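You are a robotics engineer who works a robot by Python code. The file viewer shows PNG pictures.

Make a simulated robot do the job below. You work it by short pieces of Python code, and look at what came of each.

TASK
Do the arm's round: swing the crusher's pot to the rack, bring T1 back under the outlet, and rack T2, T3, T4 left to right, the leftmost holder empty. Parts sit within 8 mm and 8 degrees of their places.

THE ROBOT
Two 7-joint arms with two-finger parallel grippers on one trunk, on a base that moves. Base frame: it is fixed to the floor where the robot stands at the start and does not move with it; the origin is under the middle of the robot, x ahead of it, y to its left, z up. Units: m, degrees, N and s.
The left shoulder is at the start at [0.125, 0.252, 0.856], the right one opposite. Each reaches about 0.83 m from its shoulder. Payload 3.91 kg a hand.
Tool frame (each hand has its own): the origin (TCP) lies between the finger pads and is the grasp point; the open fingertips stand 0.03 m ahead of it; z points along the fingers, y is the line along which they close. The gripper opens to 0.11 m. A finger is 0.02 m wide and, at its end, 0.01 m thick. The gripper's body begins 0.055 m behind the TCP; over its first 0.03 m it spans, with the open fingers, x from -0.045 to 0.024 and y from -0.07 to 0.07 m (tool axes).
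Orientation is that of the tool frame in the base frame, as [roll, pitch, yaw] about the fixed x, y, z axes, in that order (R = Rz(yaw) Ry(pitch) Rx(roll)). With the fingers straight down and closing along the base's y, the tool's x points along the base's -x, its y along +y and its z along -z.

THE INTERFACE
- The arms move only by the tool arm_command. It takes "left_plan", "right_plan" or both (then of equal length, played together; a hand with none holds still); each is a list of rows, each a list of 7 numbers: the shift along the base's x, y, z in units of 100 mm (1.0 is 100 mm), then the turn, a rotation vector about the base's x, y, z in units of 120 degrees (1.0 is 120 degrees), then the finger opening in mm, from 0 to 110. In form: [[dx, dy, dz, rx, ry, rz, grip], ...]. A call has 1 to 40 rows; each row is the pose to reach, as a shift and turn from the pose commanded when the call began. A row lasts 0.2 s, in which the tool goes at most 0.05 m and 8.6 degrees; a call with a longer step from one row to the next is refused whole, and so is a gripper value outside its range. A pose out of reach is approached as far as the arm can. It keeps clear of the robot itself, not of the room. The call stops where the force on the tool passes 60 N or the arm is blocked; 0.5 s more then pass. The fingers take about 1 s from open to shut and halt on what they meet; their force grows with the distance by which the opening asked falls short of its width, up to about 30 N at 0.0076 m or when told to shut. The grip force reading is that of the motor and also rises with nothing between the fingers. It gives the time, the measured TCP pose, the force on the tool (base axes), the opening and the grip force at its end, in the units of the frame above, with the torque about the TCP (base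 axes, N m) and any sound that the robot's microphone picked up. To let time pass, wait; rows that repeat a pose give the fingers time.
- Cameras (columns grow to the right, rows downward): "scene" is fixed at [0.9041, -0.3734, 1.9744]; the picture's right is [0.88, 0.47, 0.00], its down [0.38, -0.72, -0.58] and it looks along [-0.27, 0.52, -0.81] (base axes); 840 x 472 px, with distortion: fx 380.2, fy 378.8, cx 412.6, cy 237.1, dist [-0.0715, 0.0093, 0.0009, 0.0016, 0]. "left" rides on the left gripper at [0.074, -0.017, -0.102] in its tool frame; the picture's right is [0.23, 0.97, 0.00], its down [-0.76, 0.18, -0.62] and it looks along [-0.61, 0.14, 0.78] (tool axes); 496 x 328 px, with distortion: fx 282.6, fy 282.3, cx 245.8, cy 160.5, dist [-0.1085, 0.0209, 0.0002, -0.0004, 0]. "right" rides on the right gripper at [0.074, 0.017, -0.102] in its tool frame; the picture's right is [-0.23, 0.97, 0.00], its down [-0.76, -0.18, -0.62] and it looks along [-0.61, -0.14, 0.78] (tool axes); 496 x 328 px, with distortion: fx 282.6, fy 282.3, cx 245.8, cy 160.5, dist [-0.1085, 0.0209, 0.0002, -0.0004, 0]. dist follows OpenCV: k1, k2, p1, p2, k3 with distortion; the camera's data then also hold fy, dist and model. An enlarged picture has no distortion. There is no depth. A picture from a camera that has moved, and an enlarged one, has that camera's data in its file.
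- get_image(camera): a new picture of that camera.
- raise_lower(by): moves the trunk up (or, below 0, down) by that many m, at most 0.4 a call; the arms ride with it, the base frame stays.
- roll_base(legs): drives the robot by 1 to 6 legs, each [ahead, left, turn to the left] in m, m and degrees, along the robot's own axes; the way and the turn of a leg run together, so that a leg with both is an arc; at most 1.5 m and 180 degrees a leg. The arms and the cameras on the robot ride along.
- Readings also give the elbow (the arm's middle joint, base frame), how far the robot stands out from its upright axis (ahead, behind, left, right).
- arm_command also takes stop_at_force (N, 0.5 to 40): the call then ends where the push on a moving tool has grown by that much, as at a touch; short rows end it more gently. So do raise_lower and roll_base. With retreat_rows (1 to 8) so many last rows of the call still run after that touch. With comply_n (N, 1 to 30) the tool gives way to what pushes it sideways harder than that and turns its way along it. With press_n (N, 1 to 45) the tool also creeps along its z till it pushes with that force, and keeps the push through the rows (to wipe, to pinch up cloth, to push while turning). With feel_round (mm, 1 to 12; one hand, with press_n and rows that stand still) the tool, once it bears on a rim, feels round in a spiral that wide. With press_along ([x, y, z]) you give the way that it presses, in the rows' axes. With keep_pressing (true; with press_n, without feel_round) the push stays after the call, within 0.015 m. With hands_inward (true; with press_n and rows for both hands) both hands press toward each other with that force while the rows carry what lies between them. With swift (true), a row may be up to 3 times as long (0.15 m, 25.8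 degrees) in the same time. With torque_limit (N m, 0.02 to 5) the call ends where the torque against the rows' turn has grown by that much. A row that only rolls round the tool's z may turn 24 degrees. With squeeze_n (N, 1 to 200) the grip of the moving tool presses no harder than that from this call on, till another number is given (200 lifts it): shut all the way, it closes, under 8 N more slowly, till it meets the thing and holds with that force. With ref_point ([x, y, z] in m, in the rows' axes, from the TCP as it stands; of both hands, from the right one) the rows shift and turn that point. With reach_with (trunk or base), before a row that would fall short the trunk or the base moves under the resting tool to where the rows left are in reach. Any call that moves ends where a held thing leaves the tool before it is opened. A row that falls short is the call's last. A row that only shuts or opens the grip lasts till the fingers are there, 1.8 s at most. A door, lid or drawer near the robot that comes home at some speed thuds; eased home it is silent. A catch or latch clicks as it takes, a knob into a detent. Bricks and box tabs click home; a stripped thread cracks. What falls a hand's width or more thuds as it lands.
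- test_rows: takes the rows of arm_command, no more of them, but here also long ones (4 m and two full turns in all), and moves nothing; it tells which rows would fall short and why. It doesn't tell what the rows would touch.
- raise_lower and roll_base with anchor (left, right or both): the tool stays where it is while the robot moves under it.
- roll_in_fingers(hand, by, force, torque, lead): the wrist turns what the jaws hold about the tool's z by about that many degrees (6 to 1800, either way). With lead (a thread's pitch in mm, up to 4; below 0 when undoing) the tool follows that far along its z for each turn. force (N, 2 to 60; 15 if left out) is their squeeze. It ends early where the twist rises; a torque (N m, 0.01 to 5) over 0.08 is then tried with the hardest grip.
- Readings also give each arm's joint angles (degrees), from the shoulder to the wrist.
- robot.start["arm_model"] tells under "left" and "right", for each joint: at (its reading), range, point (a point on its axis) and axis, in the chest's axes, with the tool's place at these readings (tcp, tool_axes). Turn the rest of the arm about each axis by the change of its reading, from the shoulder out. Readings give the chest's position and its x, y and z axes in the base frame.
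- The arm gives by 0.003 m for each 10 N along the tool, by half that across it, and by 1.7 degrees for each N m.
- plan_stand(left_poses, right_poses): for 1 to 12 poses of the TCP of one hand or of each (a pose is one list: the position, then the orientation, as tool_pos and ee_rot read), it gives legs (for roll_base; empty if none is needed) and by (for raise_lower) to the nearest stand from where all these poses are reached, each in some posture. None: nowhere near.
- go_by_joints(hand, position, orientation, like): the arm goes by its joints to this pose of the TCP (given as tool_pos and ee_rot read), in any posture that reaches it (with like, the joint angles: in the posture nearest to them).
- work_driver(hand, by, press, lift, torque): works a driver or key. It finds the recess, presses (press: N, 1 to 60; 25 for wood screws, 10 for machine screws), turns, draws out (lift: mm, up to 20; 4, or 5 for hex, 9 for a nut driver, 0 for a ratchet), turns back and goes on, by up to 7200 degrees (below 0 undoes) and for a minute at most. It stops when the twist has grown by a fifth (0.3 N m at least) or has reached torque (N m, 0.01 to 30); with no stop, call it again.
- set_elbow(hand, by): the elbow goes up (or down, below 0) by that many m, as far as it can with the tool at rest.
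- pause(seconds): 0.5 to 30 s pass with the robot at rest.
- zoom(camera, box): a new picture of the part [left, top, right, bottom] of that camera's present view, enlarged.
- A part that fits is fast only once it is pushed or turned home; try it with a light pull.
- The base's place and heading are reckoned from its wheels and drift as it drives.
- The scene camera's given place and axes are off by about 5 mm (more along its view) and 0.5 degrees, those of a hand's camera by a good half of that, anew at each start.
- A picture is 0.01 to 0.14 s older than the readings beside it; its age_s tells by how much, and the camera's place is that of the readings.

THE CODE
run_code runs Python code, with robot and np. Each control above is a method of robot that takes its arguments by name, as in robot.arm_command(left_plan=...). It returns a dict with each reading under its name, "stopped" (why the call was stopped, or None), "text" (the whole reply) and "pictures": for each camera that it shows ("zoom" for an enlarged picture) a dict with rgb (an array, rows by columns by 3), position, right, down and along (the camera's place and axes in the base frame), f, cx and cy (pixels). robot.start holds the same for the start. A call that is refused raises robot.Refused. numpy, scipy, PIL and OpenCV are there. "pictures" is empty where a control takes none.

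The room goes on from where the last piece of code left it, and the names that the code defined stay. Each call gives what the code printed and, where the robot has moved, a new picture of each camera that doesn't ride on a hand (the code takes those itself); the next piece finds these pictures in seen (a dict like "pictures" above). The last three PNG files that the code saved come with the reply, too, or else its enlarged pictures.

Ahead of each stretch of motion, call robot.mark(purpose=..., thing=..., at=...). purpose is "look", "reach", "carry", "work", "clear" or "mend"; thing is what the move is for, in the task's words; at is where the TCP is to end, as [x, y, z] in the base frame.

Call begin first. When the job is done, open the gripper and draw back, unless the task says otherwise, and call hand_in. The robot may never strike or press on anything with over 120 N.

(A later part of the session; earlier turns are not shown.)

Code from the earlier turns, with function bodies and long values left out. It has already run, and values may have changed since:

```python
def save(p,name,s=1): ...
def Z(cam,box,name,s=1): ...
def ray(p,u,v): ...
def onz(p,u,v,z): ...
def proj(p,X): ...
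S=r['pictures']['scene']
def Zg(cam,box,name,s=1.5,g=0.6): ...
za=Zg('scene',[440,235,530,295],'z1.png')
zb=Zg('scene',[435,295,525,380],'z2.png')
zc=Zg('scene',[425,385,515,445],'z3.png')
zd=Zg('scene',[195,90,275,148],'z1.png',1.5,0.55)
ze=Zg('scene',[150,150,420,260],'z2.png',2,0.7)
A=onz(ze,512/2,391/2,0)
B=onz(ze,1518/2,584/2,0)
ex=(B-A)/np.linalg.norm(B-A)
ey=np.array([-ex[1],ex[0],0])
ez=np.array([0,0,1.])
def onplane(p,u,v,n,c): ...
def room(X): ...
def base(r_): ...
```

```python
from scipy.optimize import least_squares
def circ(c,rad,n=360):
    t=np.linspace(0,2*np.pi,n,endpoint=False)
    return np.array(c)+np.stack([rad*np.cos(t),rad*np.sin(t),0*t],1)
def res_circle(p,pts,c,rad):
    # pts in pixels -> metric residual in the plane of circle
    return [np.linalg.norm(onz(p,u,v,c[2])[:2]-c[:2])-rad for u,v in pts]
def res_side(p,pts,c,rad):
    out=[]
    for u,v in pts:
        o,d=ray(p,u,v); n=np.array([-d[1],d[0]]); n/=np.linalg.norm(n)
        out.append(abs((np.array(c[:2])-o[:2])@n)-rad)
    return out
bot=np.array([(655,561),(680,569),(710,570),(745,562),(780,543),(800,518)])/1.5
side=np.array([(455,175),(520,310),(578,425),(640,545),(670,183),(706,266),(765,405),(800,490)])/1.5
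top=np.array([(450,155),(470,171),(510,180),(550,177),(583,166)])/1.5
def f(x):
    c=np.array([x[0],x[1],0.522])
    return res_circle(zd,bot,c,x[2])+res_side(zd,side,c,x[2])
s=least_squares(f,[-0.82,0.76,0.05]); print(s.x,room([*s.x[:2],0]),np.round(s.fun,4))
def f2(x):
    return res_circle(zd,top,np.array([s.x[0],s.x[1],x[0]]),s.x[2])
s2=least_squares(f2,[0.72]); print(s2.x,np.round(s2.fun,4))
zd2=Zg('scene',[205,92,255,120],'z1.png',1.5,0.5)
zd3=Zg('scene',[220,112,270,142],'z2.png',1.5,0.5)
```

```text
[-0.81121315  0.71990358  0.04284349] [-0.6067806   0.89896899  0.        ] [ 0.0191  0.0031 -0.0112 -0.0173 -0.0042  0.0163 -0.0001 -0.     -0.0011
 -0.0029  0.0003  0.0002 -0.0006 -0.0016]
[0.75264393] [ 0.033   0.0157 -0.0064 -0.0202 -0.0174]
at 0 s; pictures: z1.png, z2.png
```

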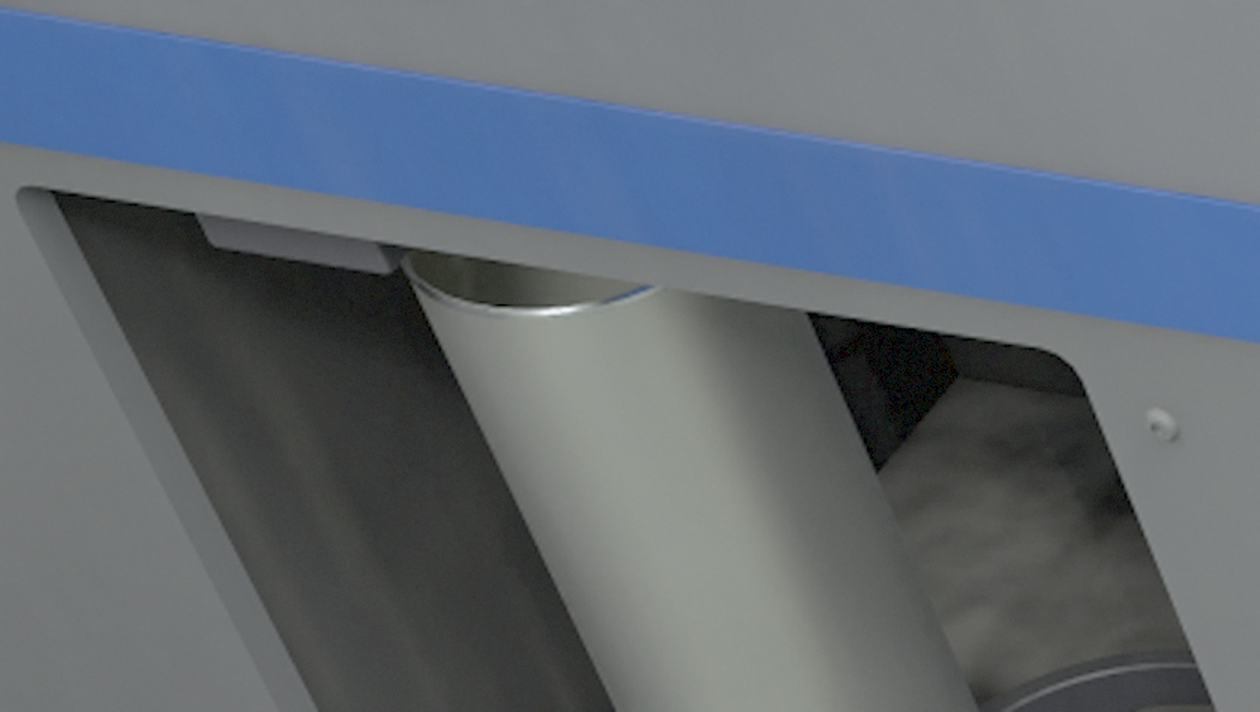

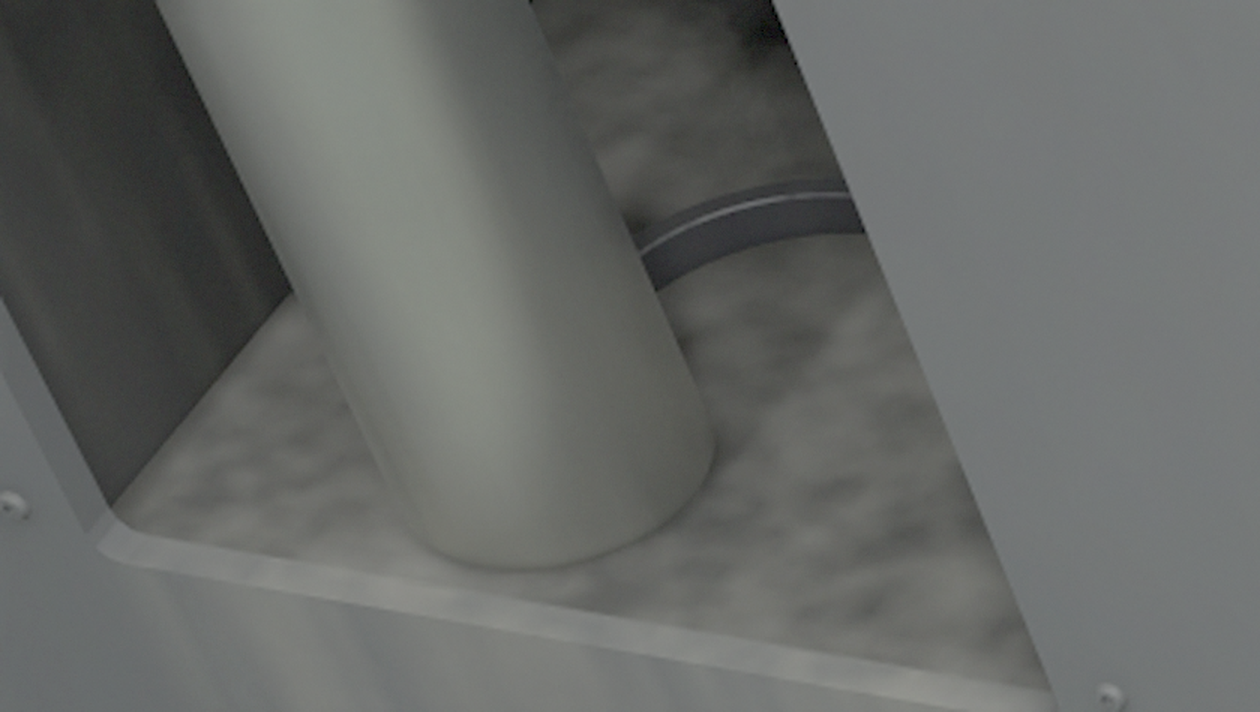

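```python
bot=np.array([(430,547),(470,563),(520,570),(580,561),(640,535),(690,497),(714,455)])/1.5
def f(x):
    c=np.array([x[0],x[1],0.522])
    return res_circle(zd3,bot,c,x[2])+res_side(zd,side,c,x[2])
s=least_squares(f,[*base([-0.65,0.96,0])[:2],0.045]); print(s.x,room([*s.x[:2],0]),np.round(s.fun,4))
top=np.array([(402,268),(430,294),(480,312),(530,317),(590,310),(655,289)])/1.5
s2=least_squares(lambda x:res_circle(zd2,top,np.array([s.x[0],s.x[1],x[0]]),s.x[2]),[0.72]); print(s2.x,np.round(s2.fun,4))
for u,v in [(657,290),(700,265),(760,243),(810,234),(863,232)]:
    print('arc',room(onz(zd3,u/1.5,v/1.5,0.522)).round(3))
print('back corner',room(onz(zd2,958/1.5,376/1.5,0.522)).round(3), room(onz(zd3,112/1.5,510/1.5,0.522)).round(3))
rims={'H1':(za,[(572,215),(600,163),(665,145),(735,175),(767,240),(735,293),(670,307),(600,277)]),
'H3':(zb,[(495,455),(515,403),(570,381),(625,402),(655,475),(630,520),(580,539),(520,512)]),
'H4':(zc,[(439,290),(470,198),(550,163),(640,205),(681,300),(650,390),(575,425),(480,385)])}
for k,(p,pts) in rims.items():
    pts=np.array(pts)/1.5
    for rad in (0.043,0.045):
        c0=onz(p,*pts.mean(0),0.5)
        ss=least_squares(lambda x:res_circle(p,pts,x,rad),c0); print(k,rad,room(ss.x).round(3),np.abs(ss.fun).max().round(4))
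```

```text
[-0.86885763  0.75668966  0.04347134] [-0.65347052  0.9489305   0.        ] [ 0.0001  0.0001  0.001   0.0006 -0.0008 -0.0009 -0.0007  0.0008  0.0008
 -0.0003 -0.0021  0.0011  0.0009  0.0001 -0.0009]
[0.71220139] [ 0.0344  0.02    0.0027 -0.011  -0.022  -0.0193]
arc [-0.665  1.027  0.522]
arc [-0.658  1.04   0.522]
arc [-0.646  1.053  0.522]
arc [-0.634  1.06   0.522]
arc [-0.62   1.065  0.522]
back corner [-0.767  1.189  0.522] [-0.765  0.903  0.522]
H1 0.043 [0.914 0.56  0.314] 0.0006
H1 0.045 [0.92  0.613 0.237] 0.0006
H3 0.043 [0.912 0.028 0.323] 0.0007
H3 0.045 [0.918 0.057 0.246] 0.0007
H4 0.043 [ 0.911 -0.234  0.342] 0.0004
H4 0.045 [ 0.917 -0.218  0.266] 0.0004
at 0 s; pictures: none, as the robot has not moved
```

```python
s2=least_squares(lambda x:res_circle(zd2,top,np.array([s.x[0],s.x[1],x[0]]),s.x[2]),[0.77]); print(s2.x,np.round(s2.fun,4))
r1=Zg('right',[340,130,496,230],'z1.png',2,0.5)
r2=Zg('right',[0,130,220,280],'z2.png',2,0.5)
l1=Zg('left',[380,190,496,328],'z3.png',2,0.5)
print(r1['rgb'].shape)
```

```text
[0.75020006] [-0.     -0.0005 -0.0005  0.0001  0.0002  0.0003]
(324, 496, 3)
at 0 s; pictures: z1.png, z2.png, z3.png
```

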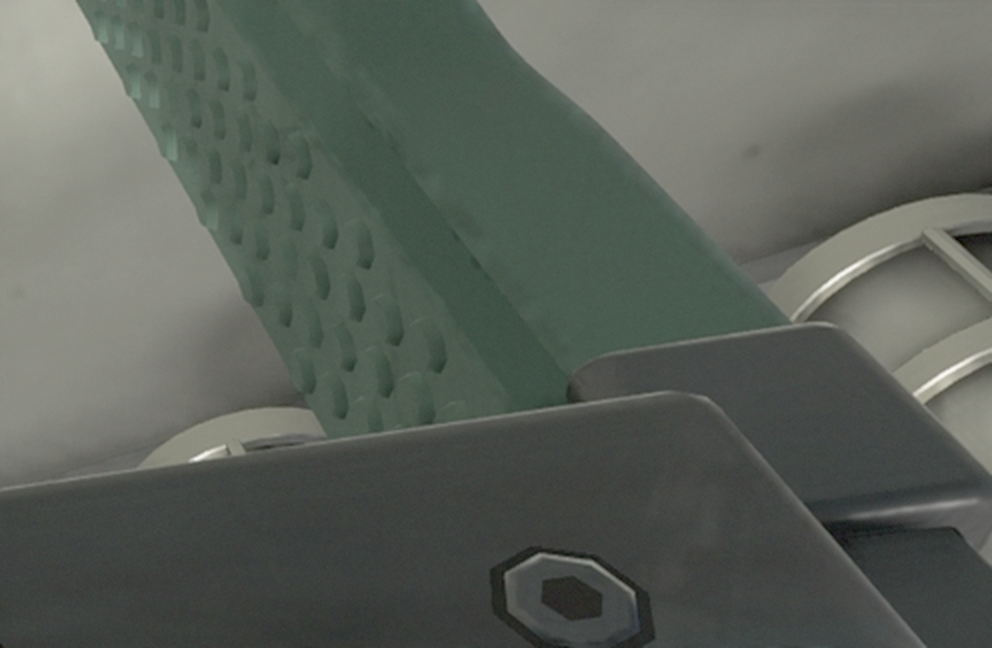

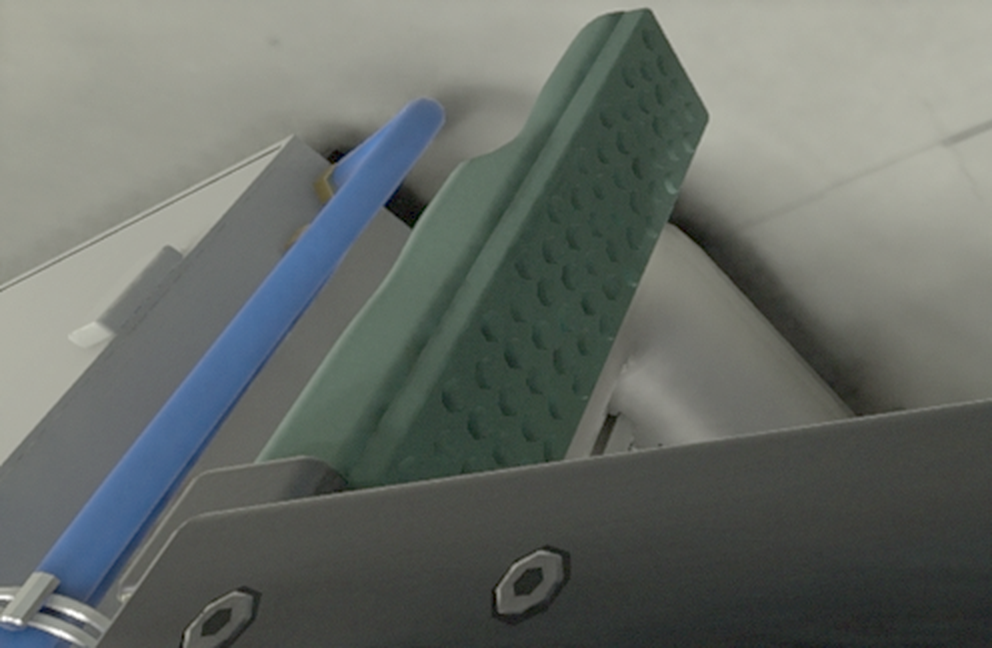

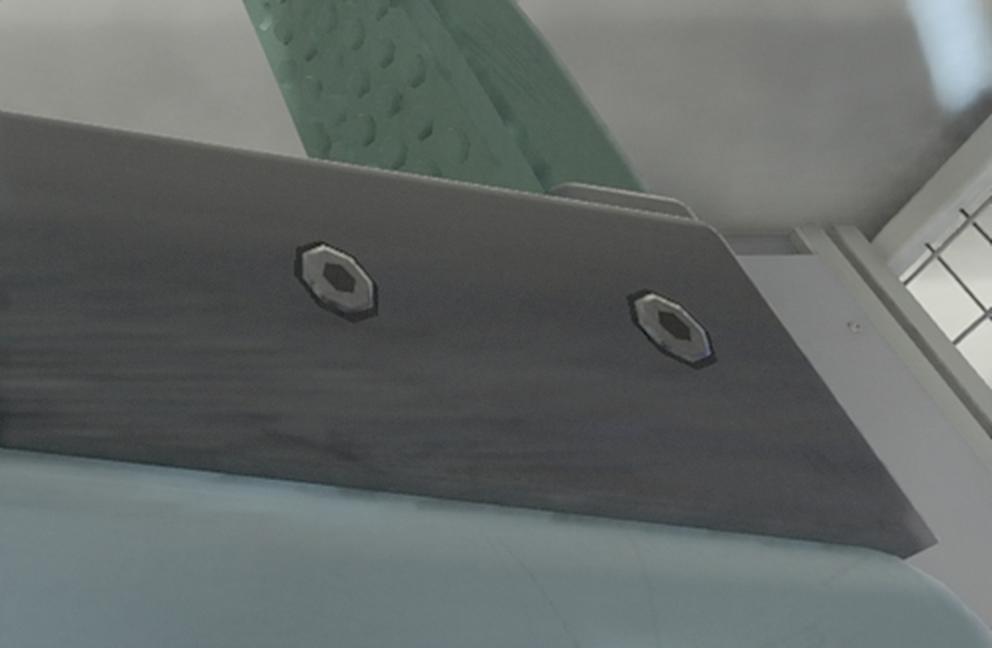

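```python
for n,(u,v) in dict(H3low=(930,232),H4low=(236,443)).items():
    for xx in (0.84,0.856,0.87): print(n,room(onplane(r1,u/2,v/2,ex,xx)).round(3))
print('rack wall foot',room(onz(l1,790/2,230/2,0)).round(3),room(onz(l1,850/2,230/2,0)).round(3))
for n,(u,v) in dict(cab=(335,150),cab2=(415,215),cyl=(680,225),cyl2=(855,412)).items(): print(n,room(onz(r2,u/2,v/2,0)).round(3))
h2=Zg('scene',[455,300,505,330],'z1.png',1.5,0.5)
h3=Zg('scene',[445,336,500,382],'z2.png',1.5,0.5)
h4=Zg('scene',[440,395,485,437],'z3.png',1.5,0.5)
```

```text
H3low [ 0.84  -0.003  0.164]
H3low [0.856 0.006 0.151]
H3low [0.87  0.013 0.14 ]
H4low [ 0.84  -0.24   0.162]
H4low [ 0.856 -0.238  0.15 ]
H4low [ 0.87  -0.237  0.139]
rack wall foot [1.027 0.799 0.   ] [1.028 0.843 0.   ]
cab [ 0.486 -0.974  0.   ]
cab2 [ 0.555 -0.973  0.   ]
cyl [ 0.652 -0.81   0.   ]
cyl2 [ 0.891 -0.823  0.   ]
at 0 s; pictures: z1.png, z2.png, z3.png
```

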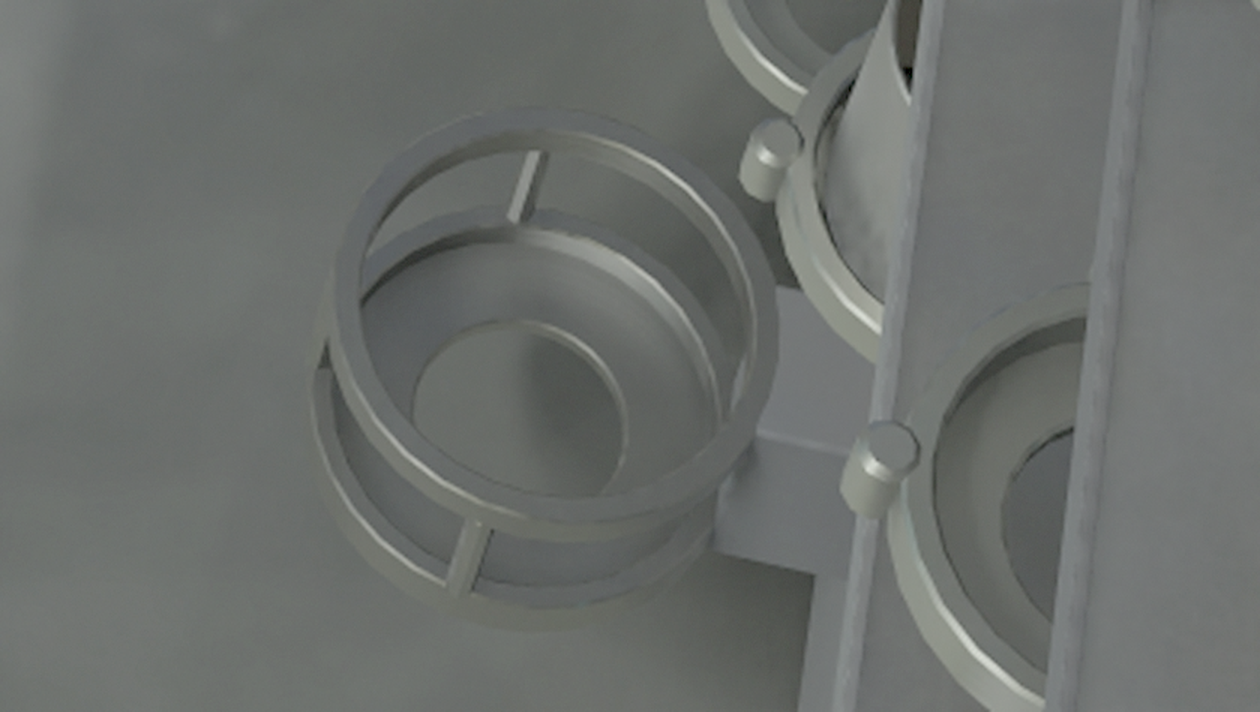

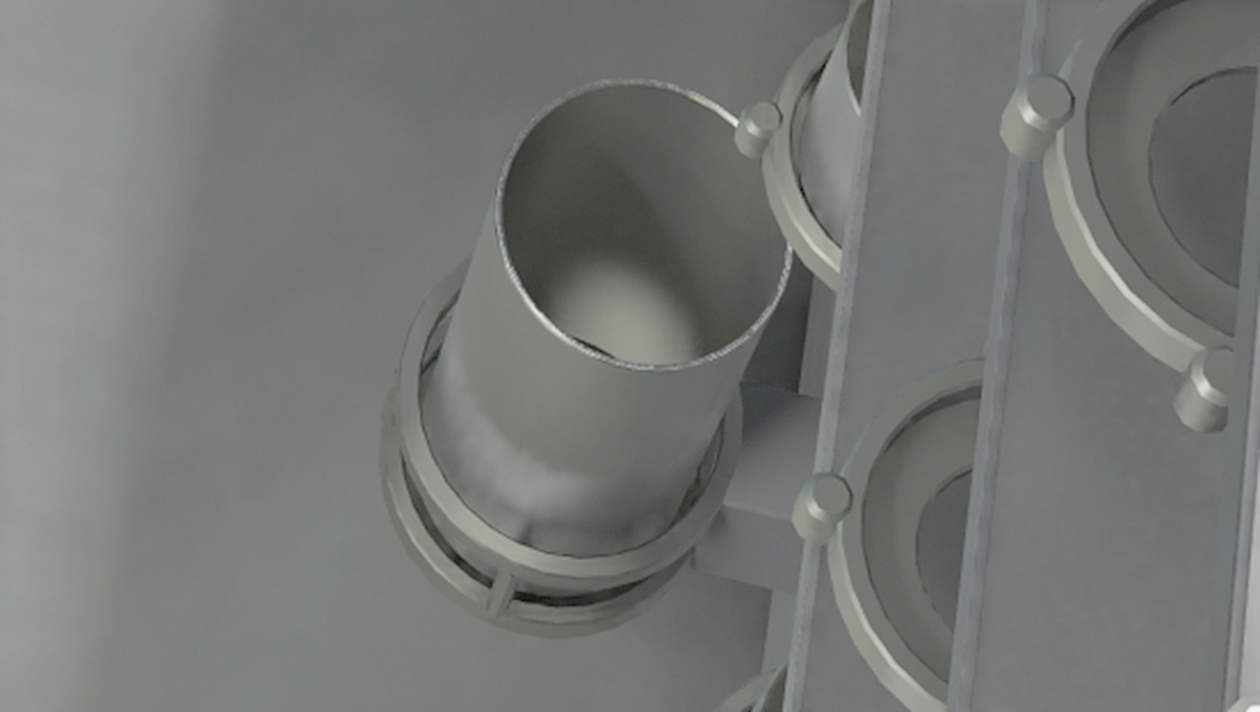

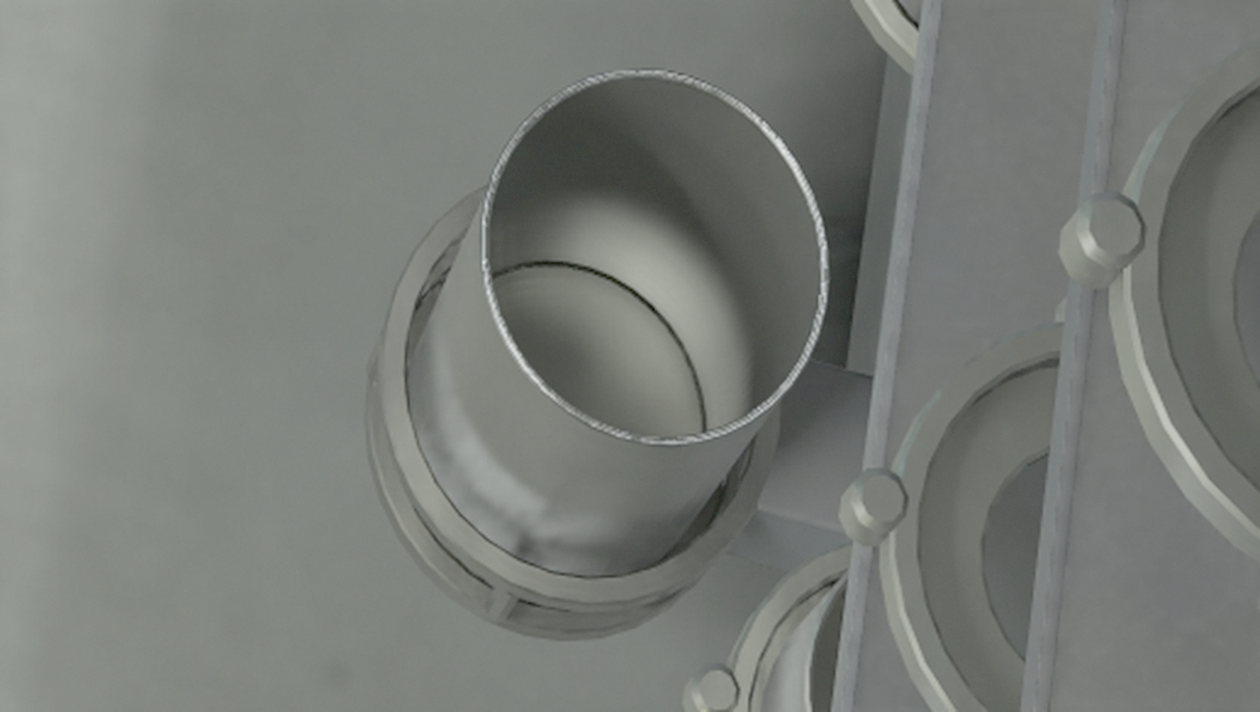

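```python
from scipy.spatial.transform import Rotation as Rot, Slerp
def tri(obs):
    Am=np.zeros((3,3)); b=np.zeros(3); rs=[ray(p,u,v) for p,u,v in obs]
    for o,d in rs:
        M=np.eye(3)-np.outer(d,d); Am+=M; b+=M@o
    X=np.linalg.solve(Am,b); return X,[float(np.linalg.norm(np.cross(X-o,d))) for o,d in rs]
for ob in ([(r1,465,116),(h3,390/1.5,420/1.5)],[(r1,118,221.5),(h4,373/1.5,387/1.5)]):
    X,e=tri(ob); print(room(X).round(3),np.round(e,4))
AM=robot.start['arm_model']
def fk(hand,q,all=False):
    m=AM[hand]; Rm=np.eye(3); t=np.zeros(3); pts=[]
    for i in range(7):
        a=np.array(m['axis'][i]); a=a/np.linalg.norm(a); p=np.array(m['point'][i])
        pts.append(Rm@p+t)
        Ri=Rot.from_rotvec(a*np.radians(q[i]-m['at'][i])).as_matrix()
        t=Rm@(p-Ri@p)+t; Rm=Rm@Ri
    T=Rot.from_matrix(np.array(m['tool_axes']).T).as_matrix()
    if all: return Rm@np.array(m['tcp'])+t,Rm@T,np.array(pts)
    return Rm@np.array(m['tcp'])+t,Rm@T
def chest(rd): return np.array(rd['chest position']),np.array(rd['chest axes']).T
cp,cR=chest(robot.start)
for h in ('left','right'):
    p,Rm,pts=fk(h,robot.start[h+'_joint angles'],True); print(cp+cR@p,(cR@Rm).round(2)); print((cp+pts@cR.T).round(3))
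def Rtool(yaw,down):  # fingers toward yaw (deg, base), tilted 'down' deg under level; camera underneath
    return (Rot.from_euler('z',yaw,degrees=True)*Rot.from_euler('y',-(90-down),degrees=True)).as_matrix()@np.diag([-1.,1,-1])
def ik(hand,P,Rm,q0,ch,w=0.002):
    cp,cR=ch; Pc=cR.T@(np.array(P)-cp); Rc=cR.T@Rm; rg=np.array(AM[hand]['range'])
    def f(q):
        p,R_=fk(hand,q); return np.r_[(p-Pc)*10,Rot.from_matrix(R_@Rc.T).as_rotvec()*2,w*np.radians(q-q0)]
    s=least_squares(f,np.clip(q0,rg[:,0]+.1,rg[:,1]-.1),bounds=(rg[:,0],rg[:,1]))
    return s.x,np.linalg.norm(s.fun[:3])/10,np.degrees(np.linalg.norm(s.fun[3:6])/2),cp+cR@fk(hand,s.x,True)[2][3]
np.set_printoptions(suppress=True,precision=4,linewidth=160)
q0=np.array(robot.start['left_joint angles'])
for P,y,d in [([0.42,0.2,0.5],0,55),([0.48,0.22,0.66],0,45),([0.55,0.22,0.66],0,0),([0.75,0.22,0.66],0,0),([0.8,0.22,0.66],0,0),([0.5,0.22,0.45],0,0),([0.5,0.22,0.38],0,0),([0.62,0.22,0.31],0,0)]:
    q,e,er,el=ik('left',P,Rtool(y,d),q0,(cp,cR)); print(P,d,q.round(0),round(e,4),round(er,1),el.round(2)); q0=q
```

```text
[0.857 0.008 0.151] [0.0017 0.0017]
[ 0.856 -0.241  0.149] [0.0027 0.0027]
[0.32107706 0.1734616  0.39635078] [[-1.  0. -0.]
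 [ 0.  1.  0.]
 [ 0.  0. -1.]]
[[0.124 0.182 0.854]
 [0.124 0.252 0.854]
 [0.084 0.241 0.763]
 [0.018 0.21  0.54 ]
 [0.12  0.194 0.535]
 [0.321 0.173 0.586]
 [0.321 0.173 0.531]]
[ 0.42947407 -0.23142717  0.48282477] [[-1.  0. -0.]
 [ 0.  1.  0.]
 [ 0.  0. -1.]]
[[ 0.124 -0.182  0.854]
 [ 0.124 -0.252  0.854]
 [ 0.138 -0.301  0.768]
 [ 0.197 -0.404  0.565]
 [ 0.284 -0.353  0.584]
 [ 0.429 -0.232  0.673]
 [ 0.43  -0.232  0.618]]
[0.42, 0.2, 0.5] 55 [ 22.  -2. -11. 140. -10. -84.   6.] 0.0 0.0 [0.03 0.23 0.53]
[0.48, 0.22, 0.66] 45 [  52.  -23.    1.  144.  -20. -107.  -20.] 0.0187 3.0 [0.2  0.12 0.56]
[0.55, 0.22, 0.66] 0 [ 31. -11.  -1. 134.   2. -31. -13.] 0.0 0.0 [0.08 0.19 0.53]
[0.75, 0.22, 0.66] 0 [ 65.  -9.   4.  95.   1. -25. -11.] 0.0 0.0 [0.27 0.2  0.56]
[0.8, 0.22, 0.66] 0 [ 73.  -9.   5.  81.   1. -21. -11.] 0.0 0.0 [0.31 0.2  0.58]
[0.5, 0.22, 0.45] 0 [ 19.  -4.  -2. 103.   3.  11.  -7.] 0.0 0.0 [0.01 0.23 0.54]
[0.5, 0.22, 0.38] 0 [24. -3. -2. 86.  3. 24. -6.] 0.0 0.0 [0.04 0.23 0.53]
[0.62, 0.22, 0.31] 0 [55. -3. -2. 38.  3. 41. -5.] 0.0 0.0 [0.22 0.24 0.53]
at 0 s; pictures: none, as the robot has not moved
```

```python
TH=np.degrees(np.arctan2(ex[1],ex[0]))
st=dict(robot.start)
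def upd(rd):
    global st
    st={**st,**{k:v for k,v in rd.items() if k!='pictures'}}
    return rd
def pose(h): return np.array(st[h+'_tool_pos'],float),Rot.from_euler('xyz',st[h+'_ee_rot'],degrees=True).as_matrix()
def dense(h,wps,g0=None,blend=0.0):
    # wps: list of (pos,R,grip); returns dense samples, corners rounded
    p0,R0=pose(h); g=GR[h] if g0 is None else g0
    P=[p0];Q=[np.zeros(3)];G=[g]
    for p,Rm,gg in wps:
        P.append(P[-1] if p is None else np.array(p,float)); Q.append(Q[-1] if Rm is None else Rot.from_matrix(Rm@R0.T).as_rotvec()); G.append(G[-1] if gg is None else gg)
    V=np.c_[np.array(P)-p0,np.array(Q),G]
    def d(a,b): return max(np.linalg.norm(a[:3]-b[:3]),np.linalg.norm(a[3:6]-b[3:6])*0.05/np.radians(8.6),1e-6)
    out=[V[0]]
    for i in range(1,len(V)):
        if i<len(V)-1 and blend>0:
            la,lb=d(V[i],V[i-1]),d(V[i],V[i+1]); b=min(blend,la/2,lb/2)
            a_=V[i]+(V[i-1]-V[i])*b/la; b_=V[i]+(V[i+1]-V[i])*b/lb
            for t in np.linspace(0,1,12): out.append((1-t)**2*a_+2*t*(1-t)*V[i]+t*t*b_)
        else: out.append(V[i])
    out=np.array(out); s=np.r_[0,np.cumsum([d(out[i],out[i-1]) for i in range(1,len(out))])]
    return out,s
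def prof(n,ramp=2):
    v=np.array([min(1,(i+1)/(ramp+1),(n-i)/(ramp+1)) for i in range(n)]); return np.cumsum(v)/v.sum()
def plans(step=0.04,blend=0.04,**hw):
    D={h:dense(h,w,blend=blend) for h,w in hw.items()}
    Lm=max(s[-1] for _,s in D.values()); n=1
    while np.diff(np.r_[0,prof(n)]).max()*Lm>step: n+=1
    res={}
    for h,(o,s) in D.items():
        t=prof(n)*s[-1]; V=np.stack([np.interp(t,s,o[:,k]) for k in range(7)],1)
        res[h+'_plan']=np.c_[V[:,:3]*10,np.degrees(V[:,3:6])/120,np.clip(V[:,6],0,110)].tolist()
    return res
GR={'left':110,'right':110}
def show(hs=('left','right')):
    print('t',st['t'],'stopped',st['stopped'],'base',st['robot x, y, heading'],'room',room([*st['robot x, y, heading'][:2],0])[:2].round(3),round(st['robot x, y, heading'][2]-TH,1),'out',st['stands out'],'chest',st['chest position'],st['trunk travel left (down, up)'])
    for h in hs:
        p,Rm=pose(h); z=Rm[:,2]
        print(h,p,'room',room(p).round(4),'yaw(room) %.1f down %.1f roll %.1f'%(np.degrees(np.arctan2(z[1],z[0]))-TH,-np.degrees(np.arcsin(z[2])),np.degrees(np.arcsin(Rm[2,1]))),'F',st[h+'_force'],'T',st[h+'_torque'],'open',st[h+'_opening'],st[h+'_gripper_force'],'\n    q',st[h+'_joint angles'],'elbow',room(st[h+'_elbow']).round(3))
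def go(pl,**kw):
    rd=upd(robot.arm_command(**pl,**kw))
    for k,v in pl.items(): GR[k[:-5]]=v[-1][6]
    ex_=[k for k in rd if k not in robot.start and k!='pictures']
    if ex_: print({k:rd[k] for k in ex_})
    return rd
pl=plans(left=[([0.48,0.21,0.50],Rtool(0,38),110)],right=[([0.48,-0.21,0.42],Rtool(18,34),110)])
print(len(pl['left_plan'])); t=robot.test_rows(**pl); print(t['text'])
```

```text
11
every row is in reach
at 0 s; pictures: scene
```

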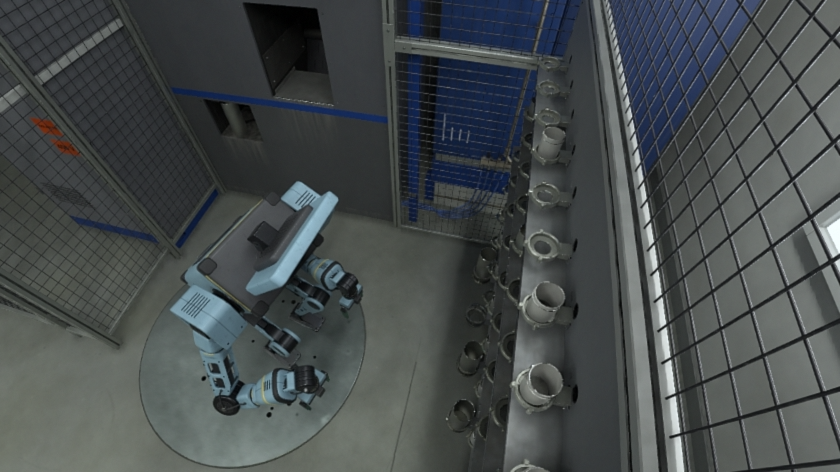

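```python
robot.mark(purpose='reach',thing="crusher's pot",at=[0.48,0.21,0.50])
rd=go(pl); show(); print(list(rd['pictures']))
def G(cam,name,s=2.5,g=0.6):
    z=robot.get_image(camera=cam)['pictures'][cam]
    save({'rgb':(255*(np.asarray(z['rgb'])/255.)**g).astype(np.uint8)},name,s); return z
L1=G('left','l.png'); R1=G('right','r.png')
```

```text
{"left joints allow a turn about the tool's z of": [300.0, -20.0], "right joints allow a turn about the tool's z of": [130.0, -300.0]}
t 2.7 stopped None base [-0.0006, -0.0003, 0.0] room [-0.001 -0.   ] -14.4 out [0.528, 0.322, 0.308, 0.507] chest [0.1094, -0.0004, 0.8686] [-0.123, 0.391]
left [0.4785 0.21   0.5009] room [0.5157 0.0845 0.5009] yaw(room) -14.4 down 38.0 roll -0.1 F [0.7, -0.2, 0.3] T [-0.02, -0.01, 0.0] open 0.1103 0.1 
    q [23.0, 0.6, -8.8, 131.7, -9.5, -59.6, 8.1] elbow [0.097 0.234 0.536]
right [ 0.4805 -0.209   0.4197] room [ 0.4135 -0.3219  0.4197] yaw(room) 3.9 down 33.8 roll 0.2 F [-0.6, -0.3, -0.5] T [-0.02, 0.03, -0.03] open 0.1098 0.1 
    q [28.5, 34.4, -27.0, 116.3, -5.3, -33.7, 33.3] elbow [-0.034 -0.433  0.576]
[]
at 3 s; pictures: scene, l.png, r.png
```

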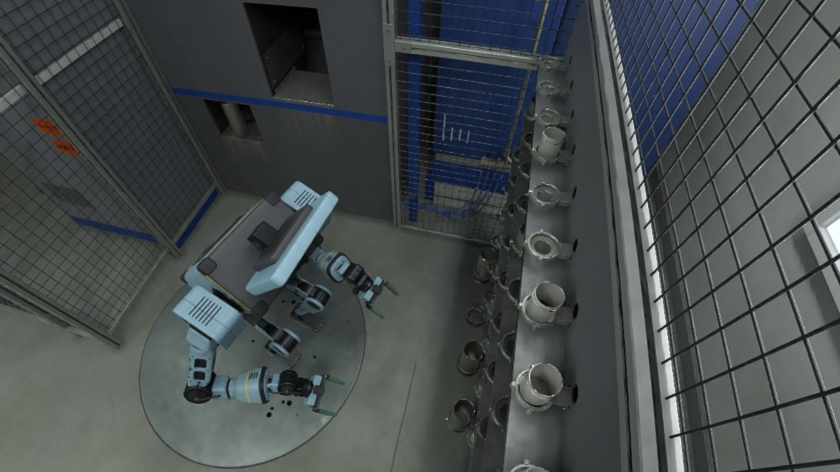

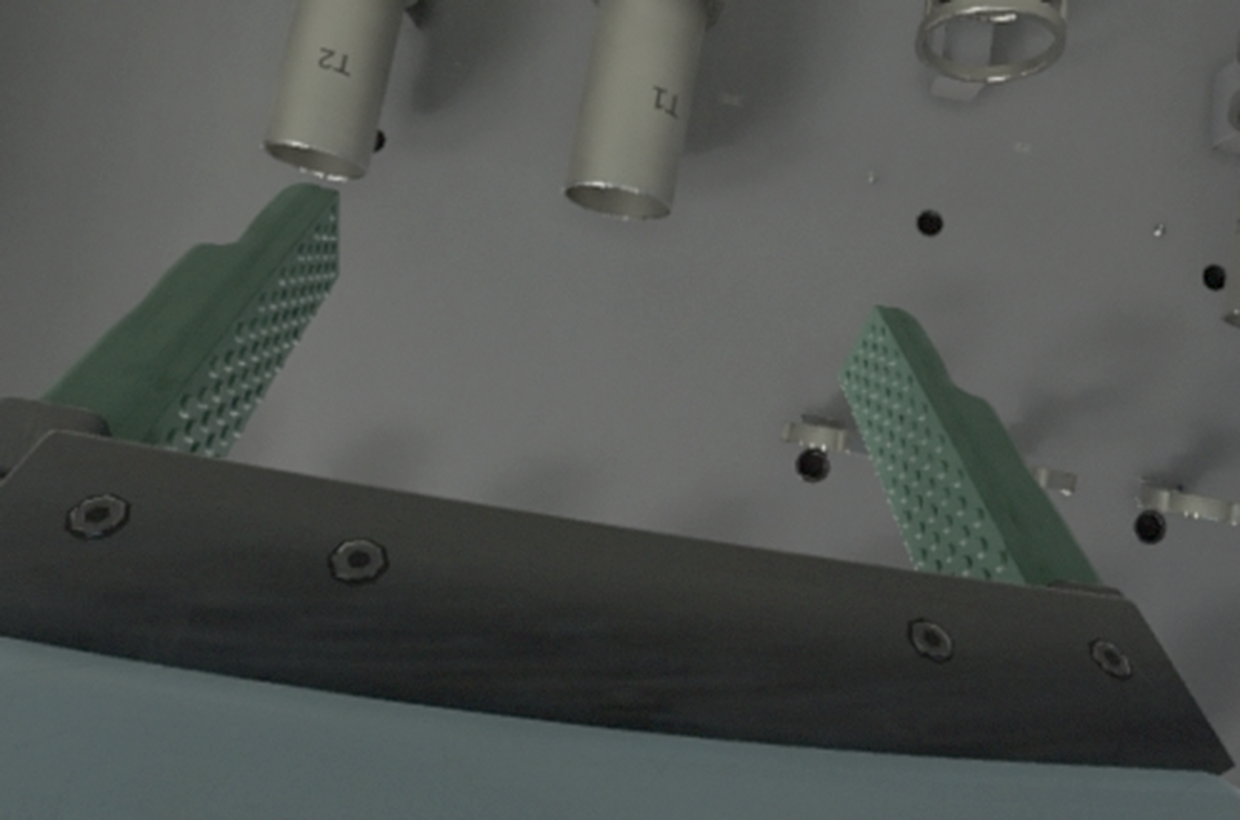

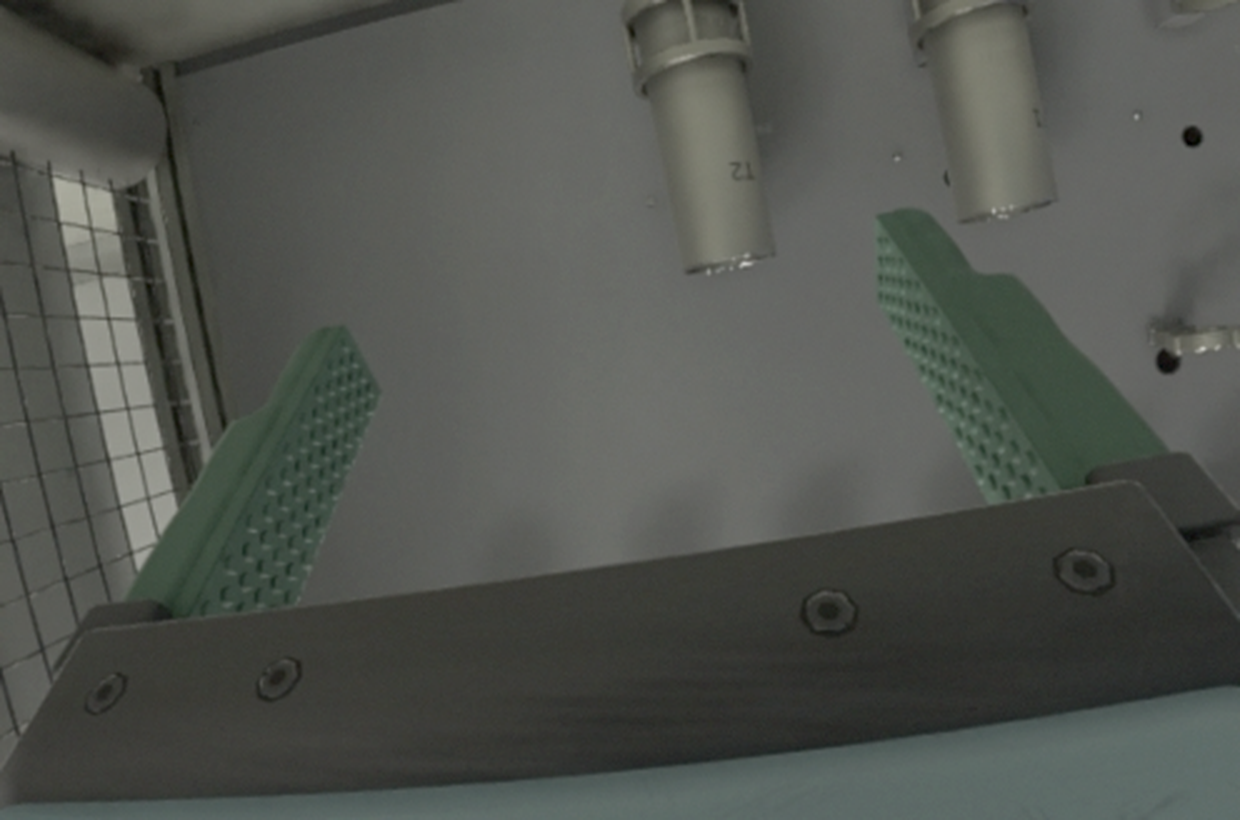

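```python
la=Zg('left',[190,0,330,93],'z1.png',2.5,0.6)
lb=Zg('left',[350,0,450,66],'z2.png',2.5,0.6)
ra=Zg('right',[190,0,370,120],'z3.png',2.5,0.6)
```

```text
at 3 s; pictures: z1.png, z2.png, z3.png
```

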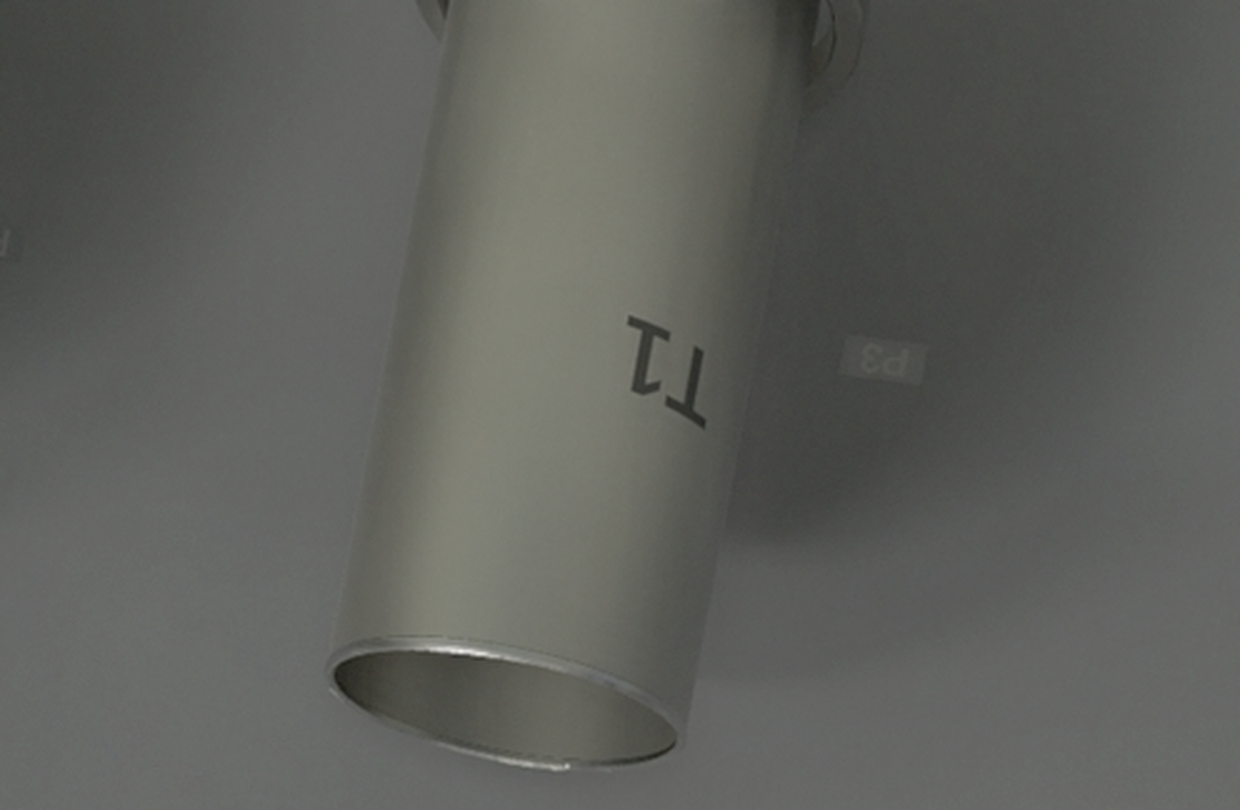

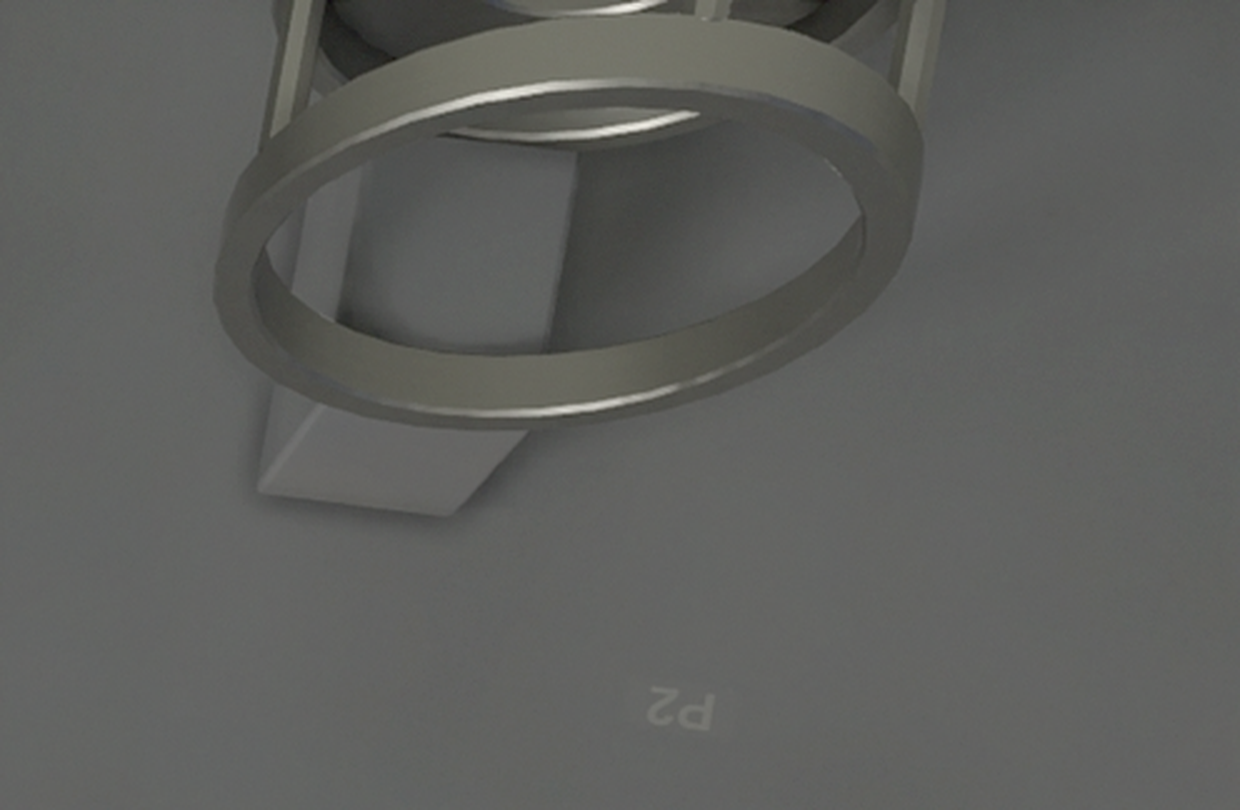

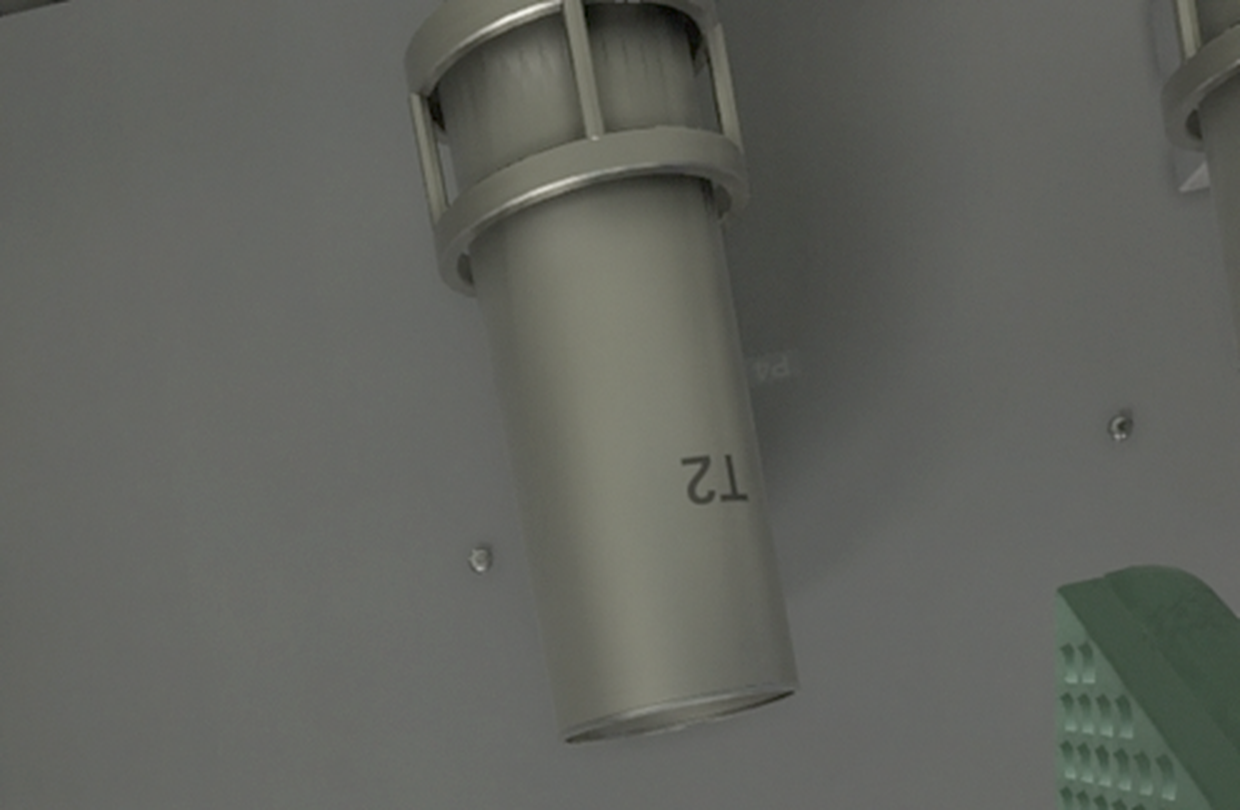

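```python
def rc(p,pts,c,rad):
    # signed metric distance of picked rays to a level circle
    uv=proj(p,circ(c,rad,1440)); dist=np.linalg.norm(np.array(c)-p['position']); out=[]
    cnt=uv.astype(np.float32).reshape(-1,1,2)
    for q in pts:
        i=np.argmin(((uv-q)**2).sum(1)); t=uv[(i+1)%len(uv)]-uv[i-1]; t/=np.linalg.norm(t)
        out.append(((q-uv[i])[0]*t[1]-(q-uv[i])[1]*t[0])*dist/p['f'])
    return out
def fitc(obs,x0,sides=(),rad=None,z=None):
    def un(x): return np.array([x[0],x[1],x[2] if z is None else z]),(x[3] if rad is None else rad)
    def f(x):
        c,r_=un(x); o=[]
        for p,pts in obs: o+=rc(p,pts,c,r_)
        for p,pts in sides: o+=res_side(p,pts,c,r_)
        return o
    s=least_squares(f,x0,diff_step=None,x_scale=0.01); c,r_=un(s.x)
    print('room',room(c).round(4),'r %.4f'%r_,'rms %.4f max %.4f'%(np.sqrt(np.mean(s.fun**2)),np.abs(s.fun).max())); return c,r_
P_=lambda l,s:np.array(l,float)/s
h3rim=P_([(495,215),(517,140),(570,93),(630,79),(700,96),(792,265),(765,325),(710,362),(655,371),(590,355),(530,305)],1.5)
h4rim=P_([(481,245),(505,150),(570,85),(640,69),(720,90),(790,160),(829,275),(808,360),(750,423),(670,445),(590,425),(520,360)],1.5)
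print('T1'); fitc([(h3,h3rim),(la,P_([(328,680),(360,648),(440,640),(540,655),(640,695),(683,745),(650,767),(570,771),(470,756),(380,724)],2.5))],[*base([0.907,0.008,0.37]),0.042],[(la,P_([(445,50),(388,350),(340,620),(805,100),(745,430),(692,700)],2.5))])
print('T2'); fitc([(h4,h4rim),(ra,P_([(562,740),(620,712),(700,694),(770,685),(798,690),(750,715),(680,733),(610,743)],2.5))],[*base([0.907,-0.241,0.37]),0.042],[(ra,P_([(478,305),(520,520),(558,720),(722,230),(760,465),(796,675)],2.5))])
print('P2 outer top'); fitc([(h2,P_([(331,300),(370,190),(450,125),(540,107),(650,135),(735,205),(778,320),(750,425),(660,500),(565,520),(460,495),(370,415)],1.5)),(lb,P_([(214,290),(250,362),(350,413),(500,430),(650,410),(800,350),(890,278),(910,200),(850,125),(700,80),(550,82),(400,118),(270,195)],2.5))],[*base([0.907,0.258,0.2]),0.055])
print('P2 inner top'); fitc([(h2,P_([(359,300),(395,200),(465,147),(540,132),(640,156),(715,220),(752,325),(725,412),(650,477),(565,496),(470,474),(392,402)],1.5)),(lb,P_([(250,280),(290,355),(380,398),(500,411),(650,392),(780,338),(845,280),(863,210),(815,145),(700,100),(550,97),(400,137),(295,203)],2.5))],[*base([0.907,0.258,0.2]),0.047])
for n,(u,v) in dict(lowring_top=(575,0),upring_bot=(595,138),upring_top=(600,175)).items(): print(n,room(onplane(ra,u/2.5,v/2.5,ex,0.854)))
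for n,(u,v) in dict(deco=(785,432),deco2=(1075,482),deco3=(1142,490)).items(): print(n,room(onplane(L1,u/2.5,v/2.5,ex,0.94)))
```

```text
T1
room [0.9107 0.0159 0.3564] r 0.0424 rms 0.0009 max 0.0019
T2
room [ 0.9094 -0.2374  0.3596] r 0.0422 rms 0.0012 max 0.0024
P2 outer top
room [0.9081 0.2703 0.1953] r 0.0528 rms 0.0009 max 0.0018
P2 inner top
room [0.9081 0.2702 0.1947] r 0.0467 rms 0.0010 max 0.0018
lowring_top [ 0.854  -0.2354  0.1448]
upring_bot [ 0.854  -0.2369  0.1862]
upring_top [ 0.854  -0.2374  0.1974]
deco [0.94   0.1718 0.5042]
deco2 [0.94   0.3974 0.5021]
deco3 [0.94   0.4508 0.4989]
at 3 s; pictures: none, as the robot has not moved
```

```python
def eul(Rm): return Rot.from_matrix(Rm).as_euler('xyz',degrees=True).tolist()
import warnings; warnings.filterwarnings('ignore')
t=robot.plan_stand(left_poses=[[*base([-0.653,0.949,0.66]),*eul(Rtool(90+TH,3))]]); print({k:v for k,v in t.items() if k!='pictures'})
t=robot.plan_stand(left_poses=[[*base([0.909,0.016,0.29]),*eul(Rtool(-20+TH,3))]],right_poses=[[*base([0.909,0.016,0.29]),*eul(Rtool(20+TH,3))]]); print({k:v for k,v in t.items() if k!='pictures'})
print(rd['text'])
```

```text
{'stopped': None, 'text': 'legs: [[-0.6, 0.225, 0.0]]\nby: 0.2', 'legs': [[-0.6, 0.225, 0.0]], 'by': 0.2}
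{'stopped': None, 'text': 'legs: None\nby: None', 'legs': None, 'by': None}
t: 2.7
left_tool_pos: [0.4785, 0.21, 0.5009]
left_ee_rot: [-179.9, 52.0, -179.9]
left_force: [0.7, -0.2, 0.3]
left_torque: [-0.02, -0.01, 0.0]
left_opening: 0.1103
left_gripper_force: 0.1
left_joint angles: [23.0, 0.6, -8.8, 131.7, -9.5, -59.6, 8.1]
left_elbow: [0.0359, 0.2507, 0.5356]
right_tool_pos: [0.4805, -0.209, 0.4197]
right_ee_rot: [179.7, 56.2, -162.1]
right_force: [-0.6, -0.3, -0.5]
right_torque: [-0.02, 0.03, -0.03]
right_opening: 0.1098
right_gripper_force: 0.1
right_joint angles: [28.5, 34.4, -27.0, 116.3, -5.3, -33.7, 33.3]
right_elbow: [0.0743, -0.4276, 0.5762]
left joints allow a turn about the tool's z of: [300.0, -20.0]
right joints allow a turn about the tool's z of: [130.0, -300.0]
trunk travel left (down, up): [-0.123, 0.391]
robot x, y, heading: [-0.0006, -0.0003, 0.0]
stands out: [0.528, 0.322, 0.308, 0.507]
chest position: [0.1094, -0.0004, 0.8686]
chest axes: [[0.7246, 0.0, -0.6892], [0.0, 1.0, 0.0], [0.6892, 0.0, 0.7246]]
at 3 s; pictures: scene
```

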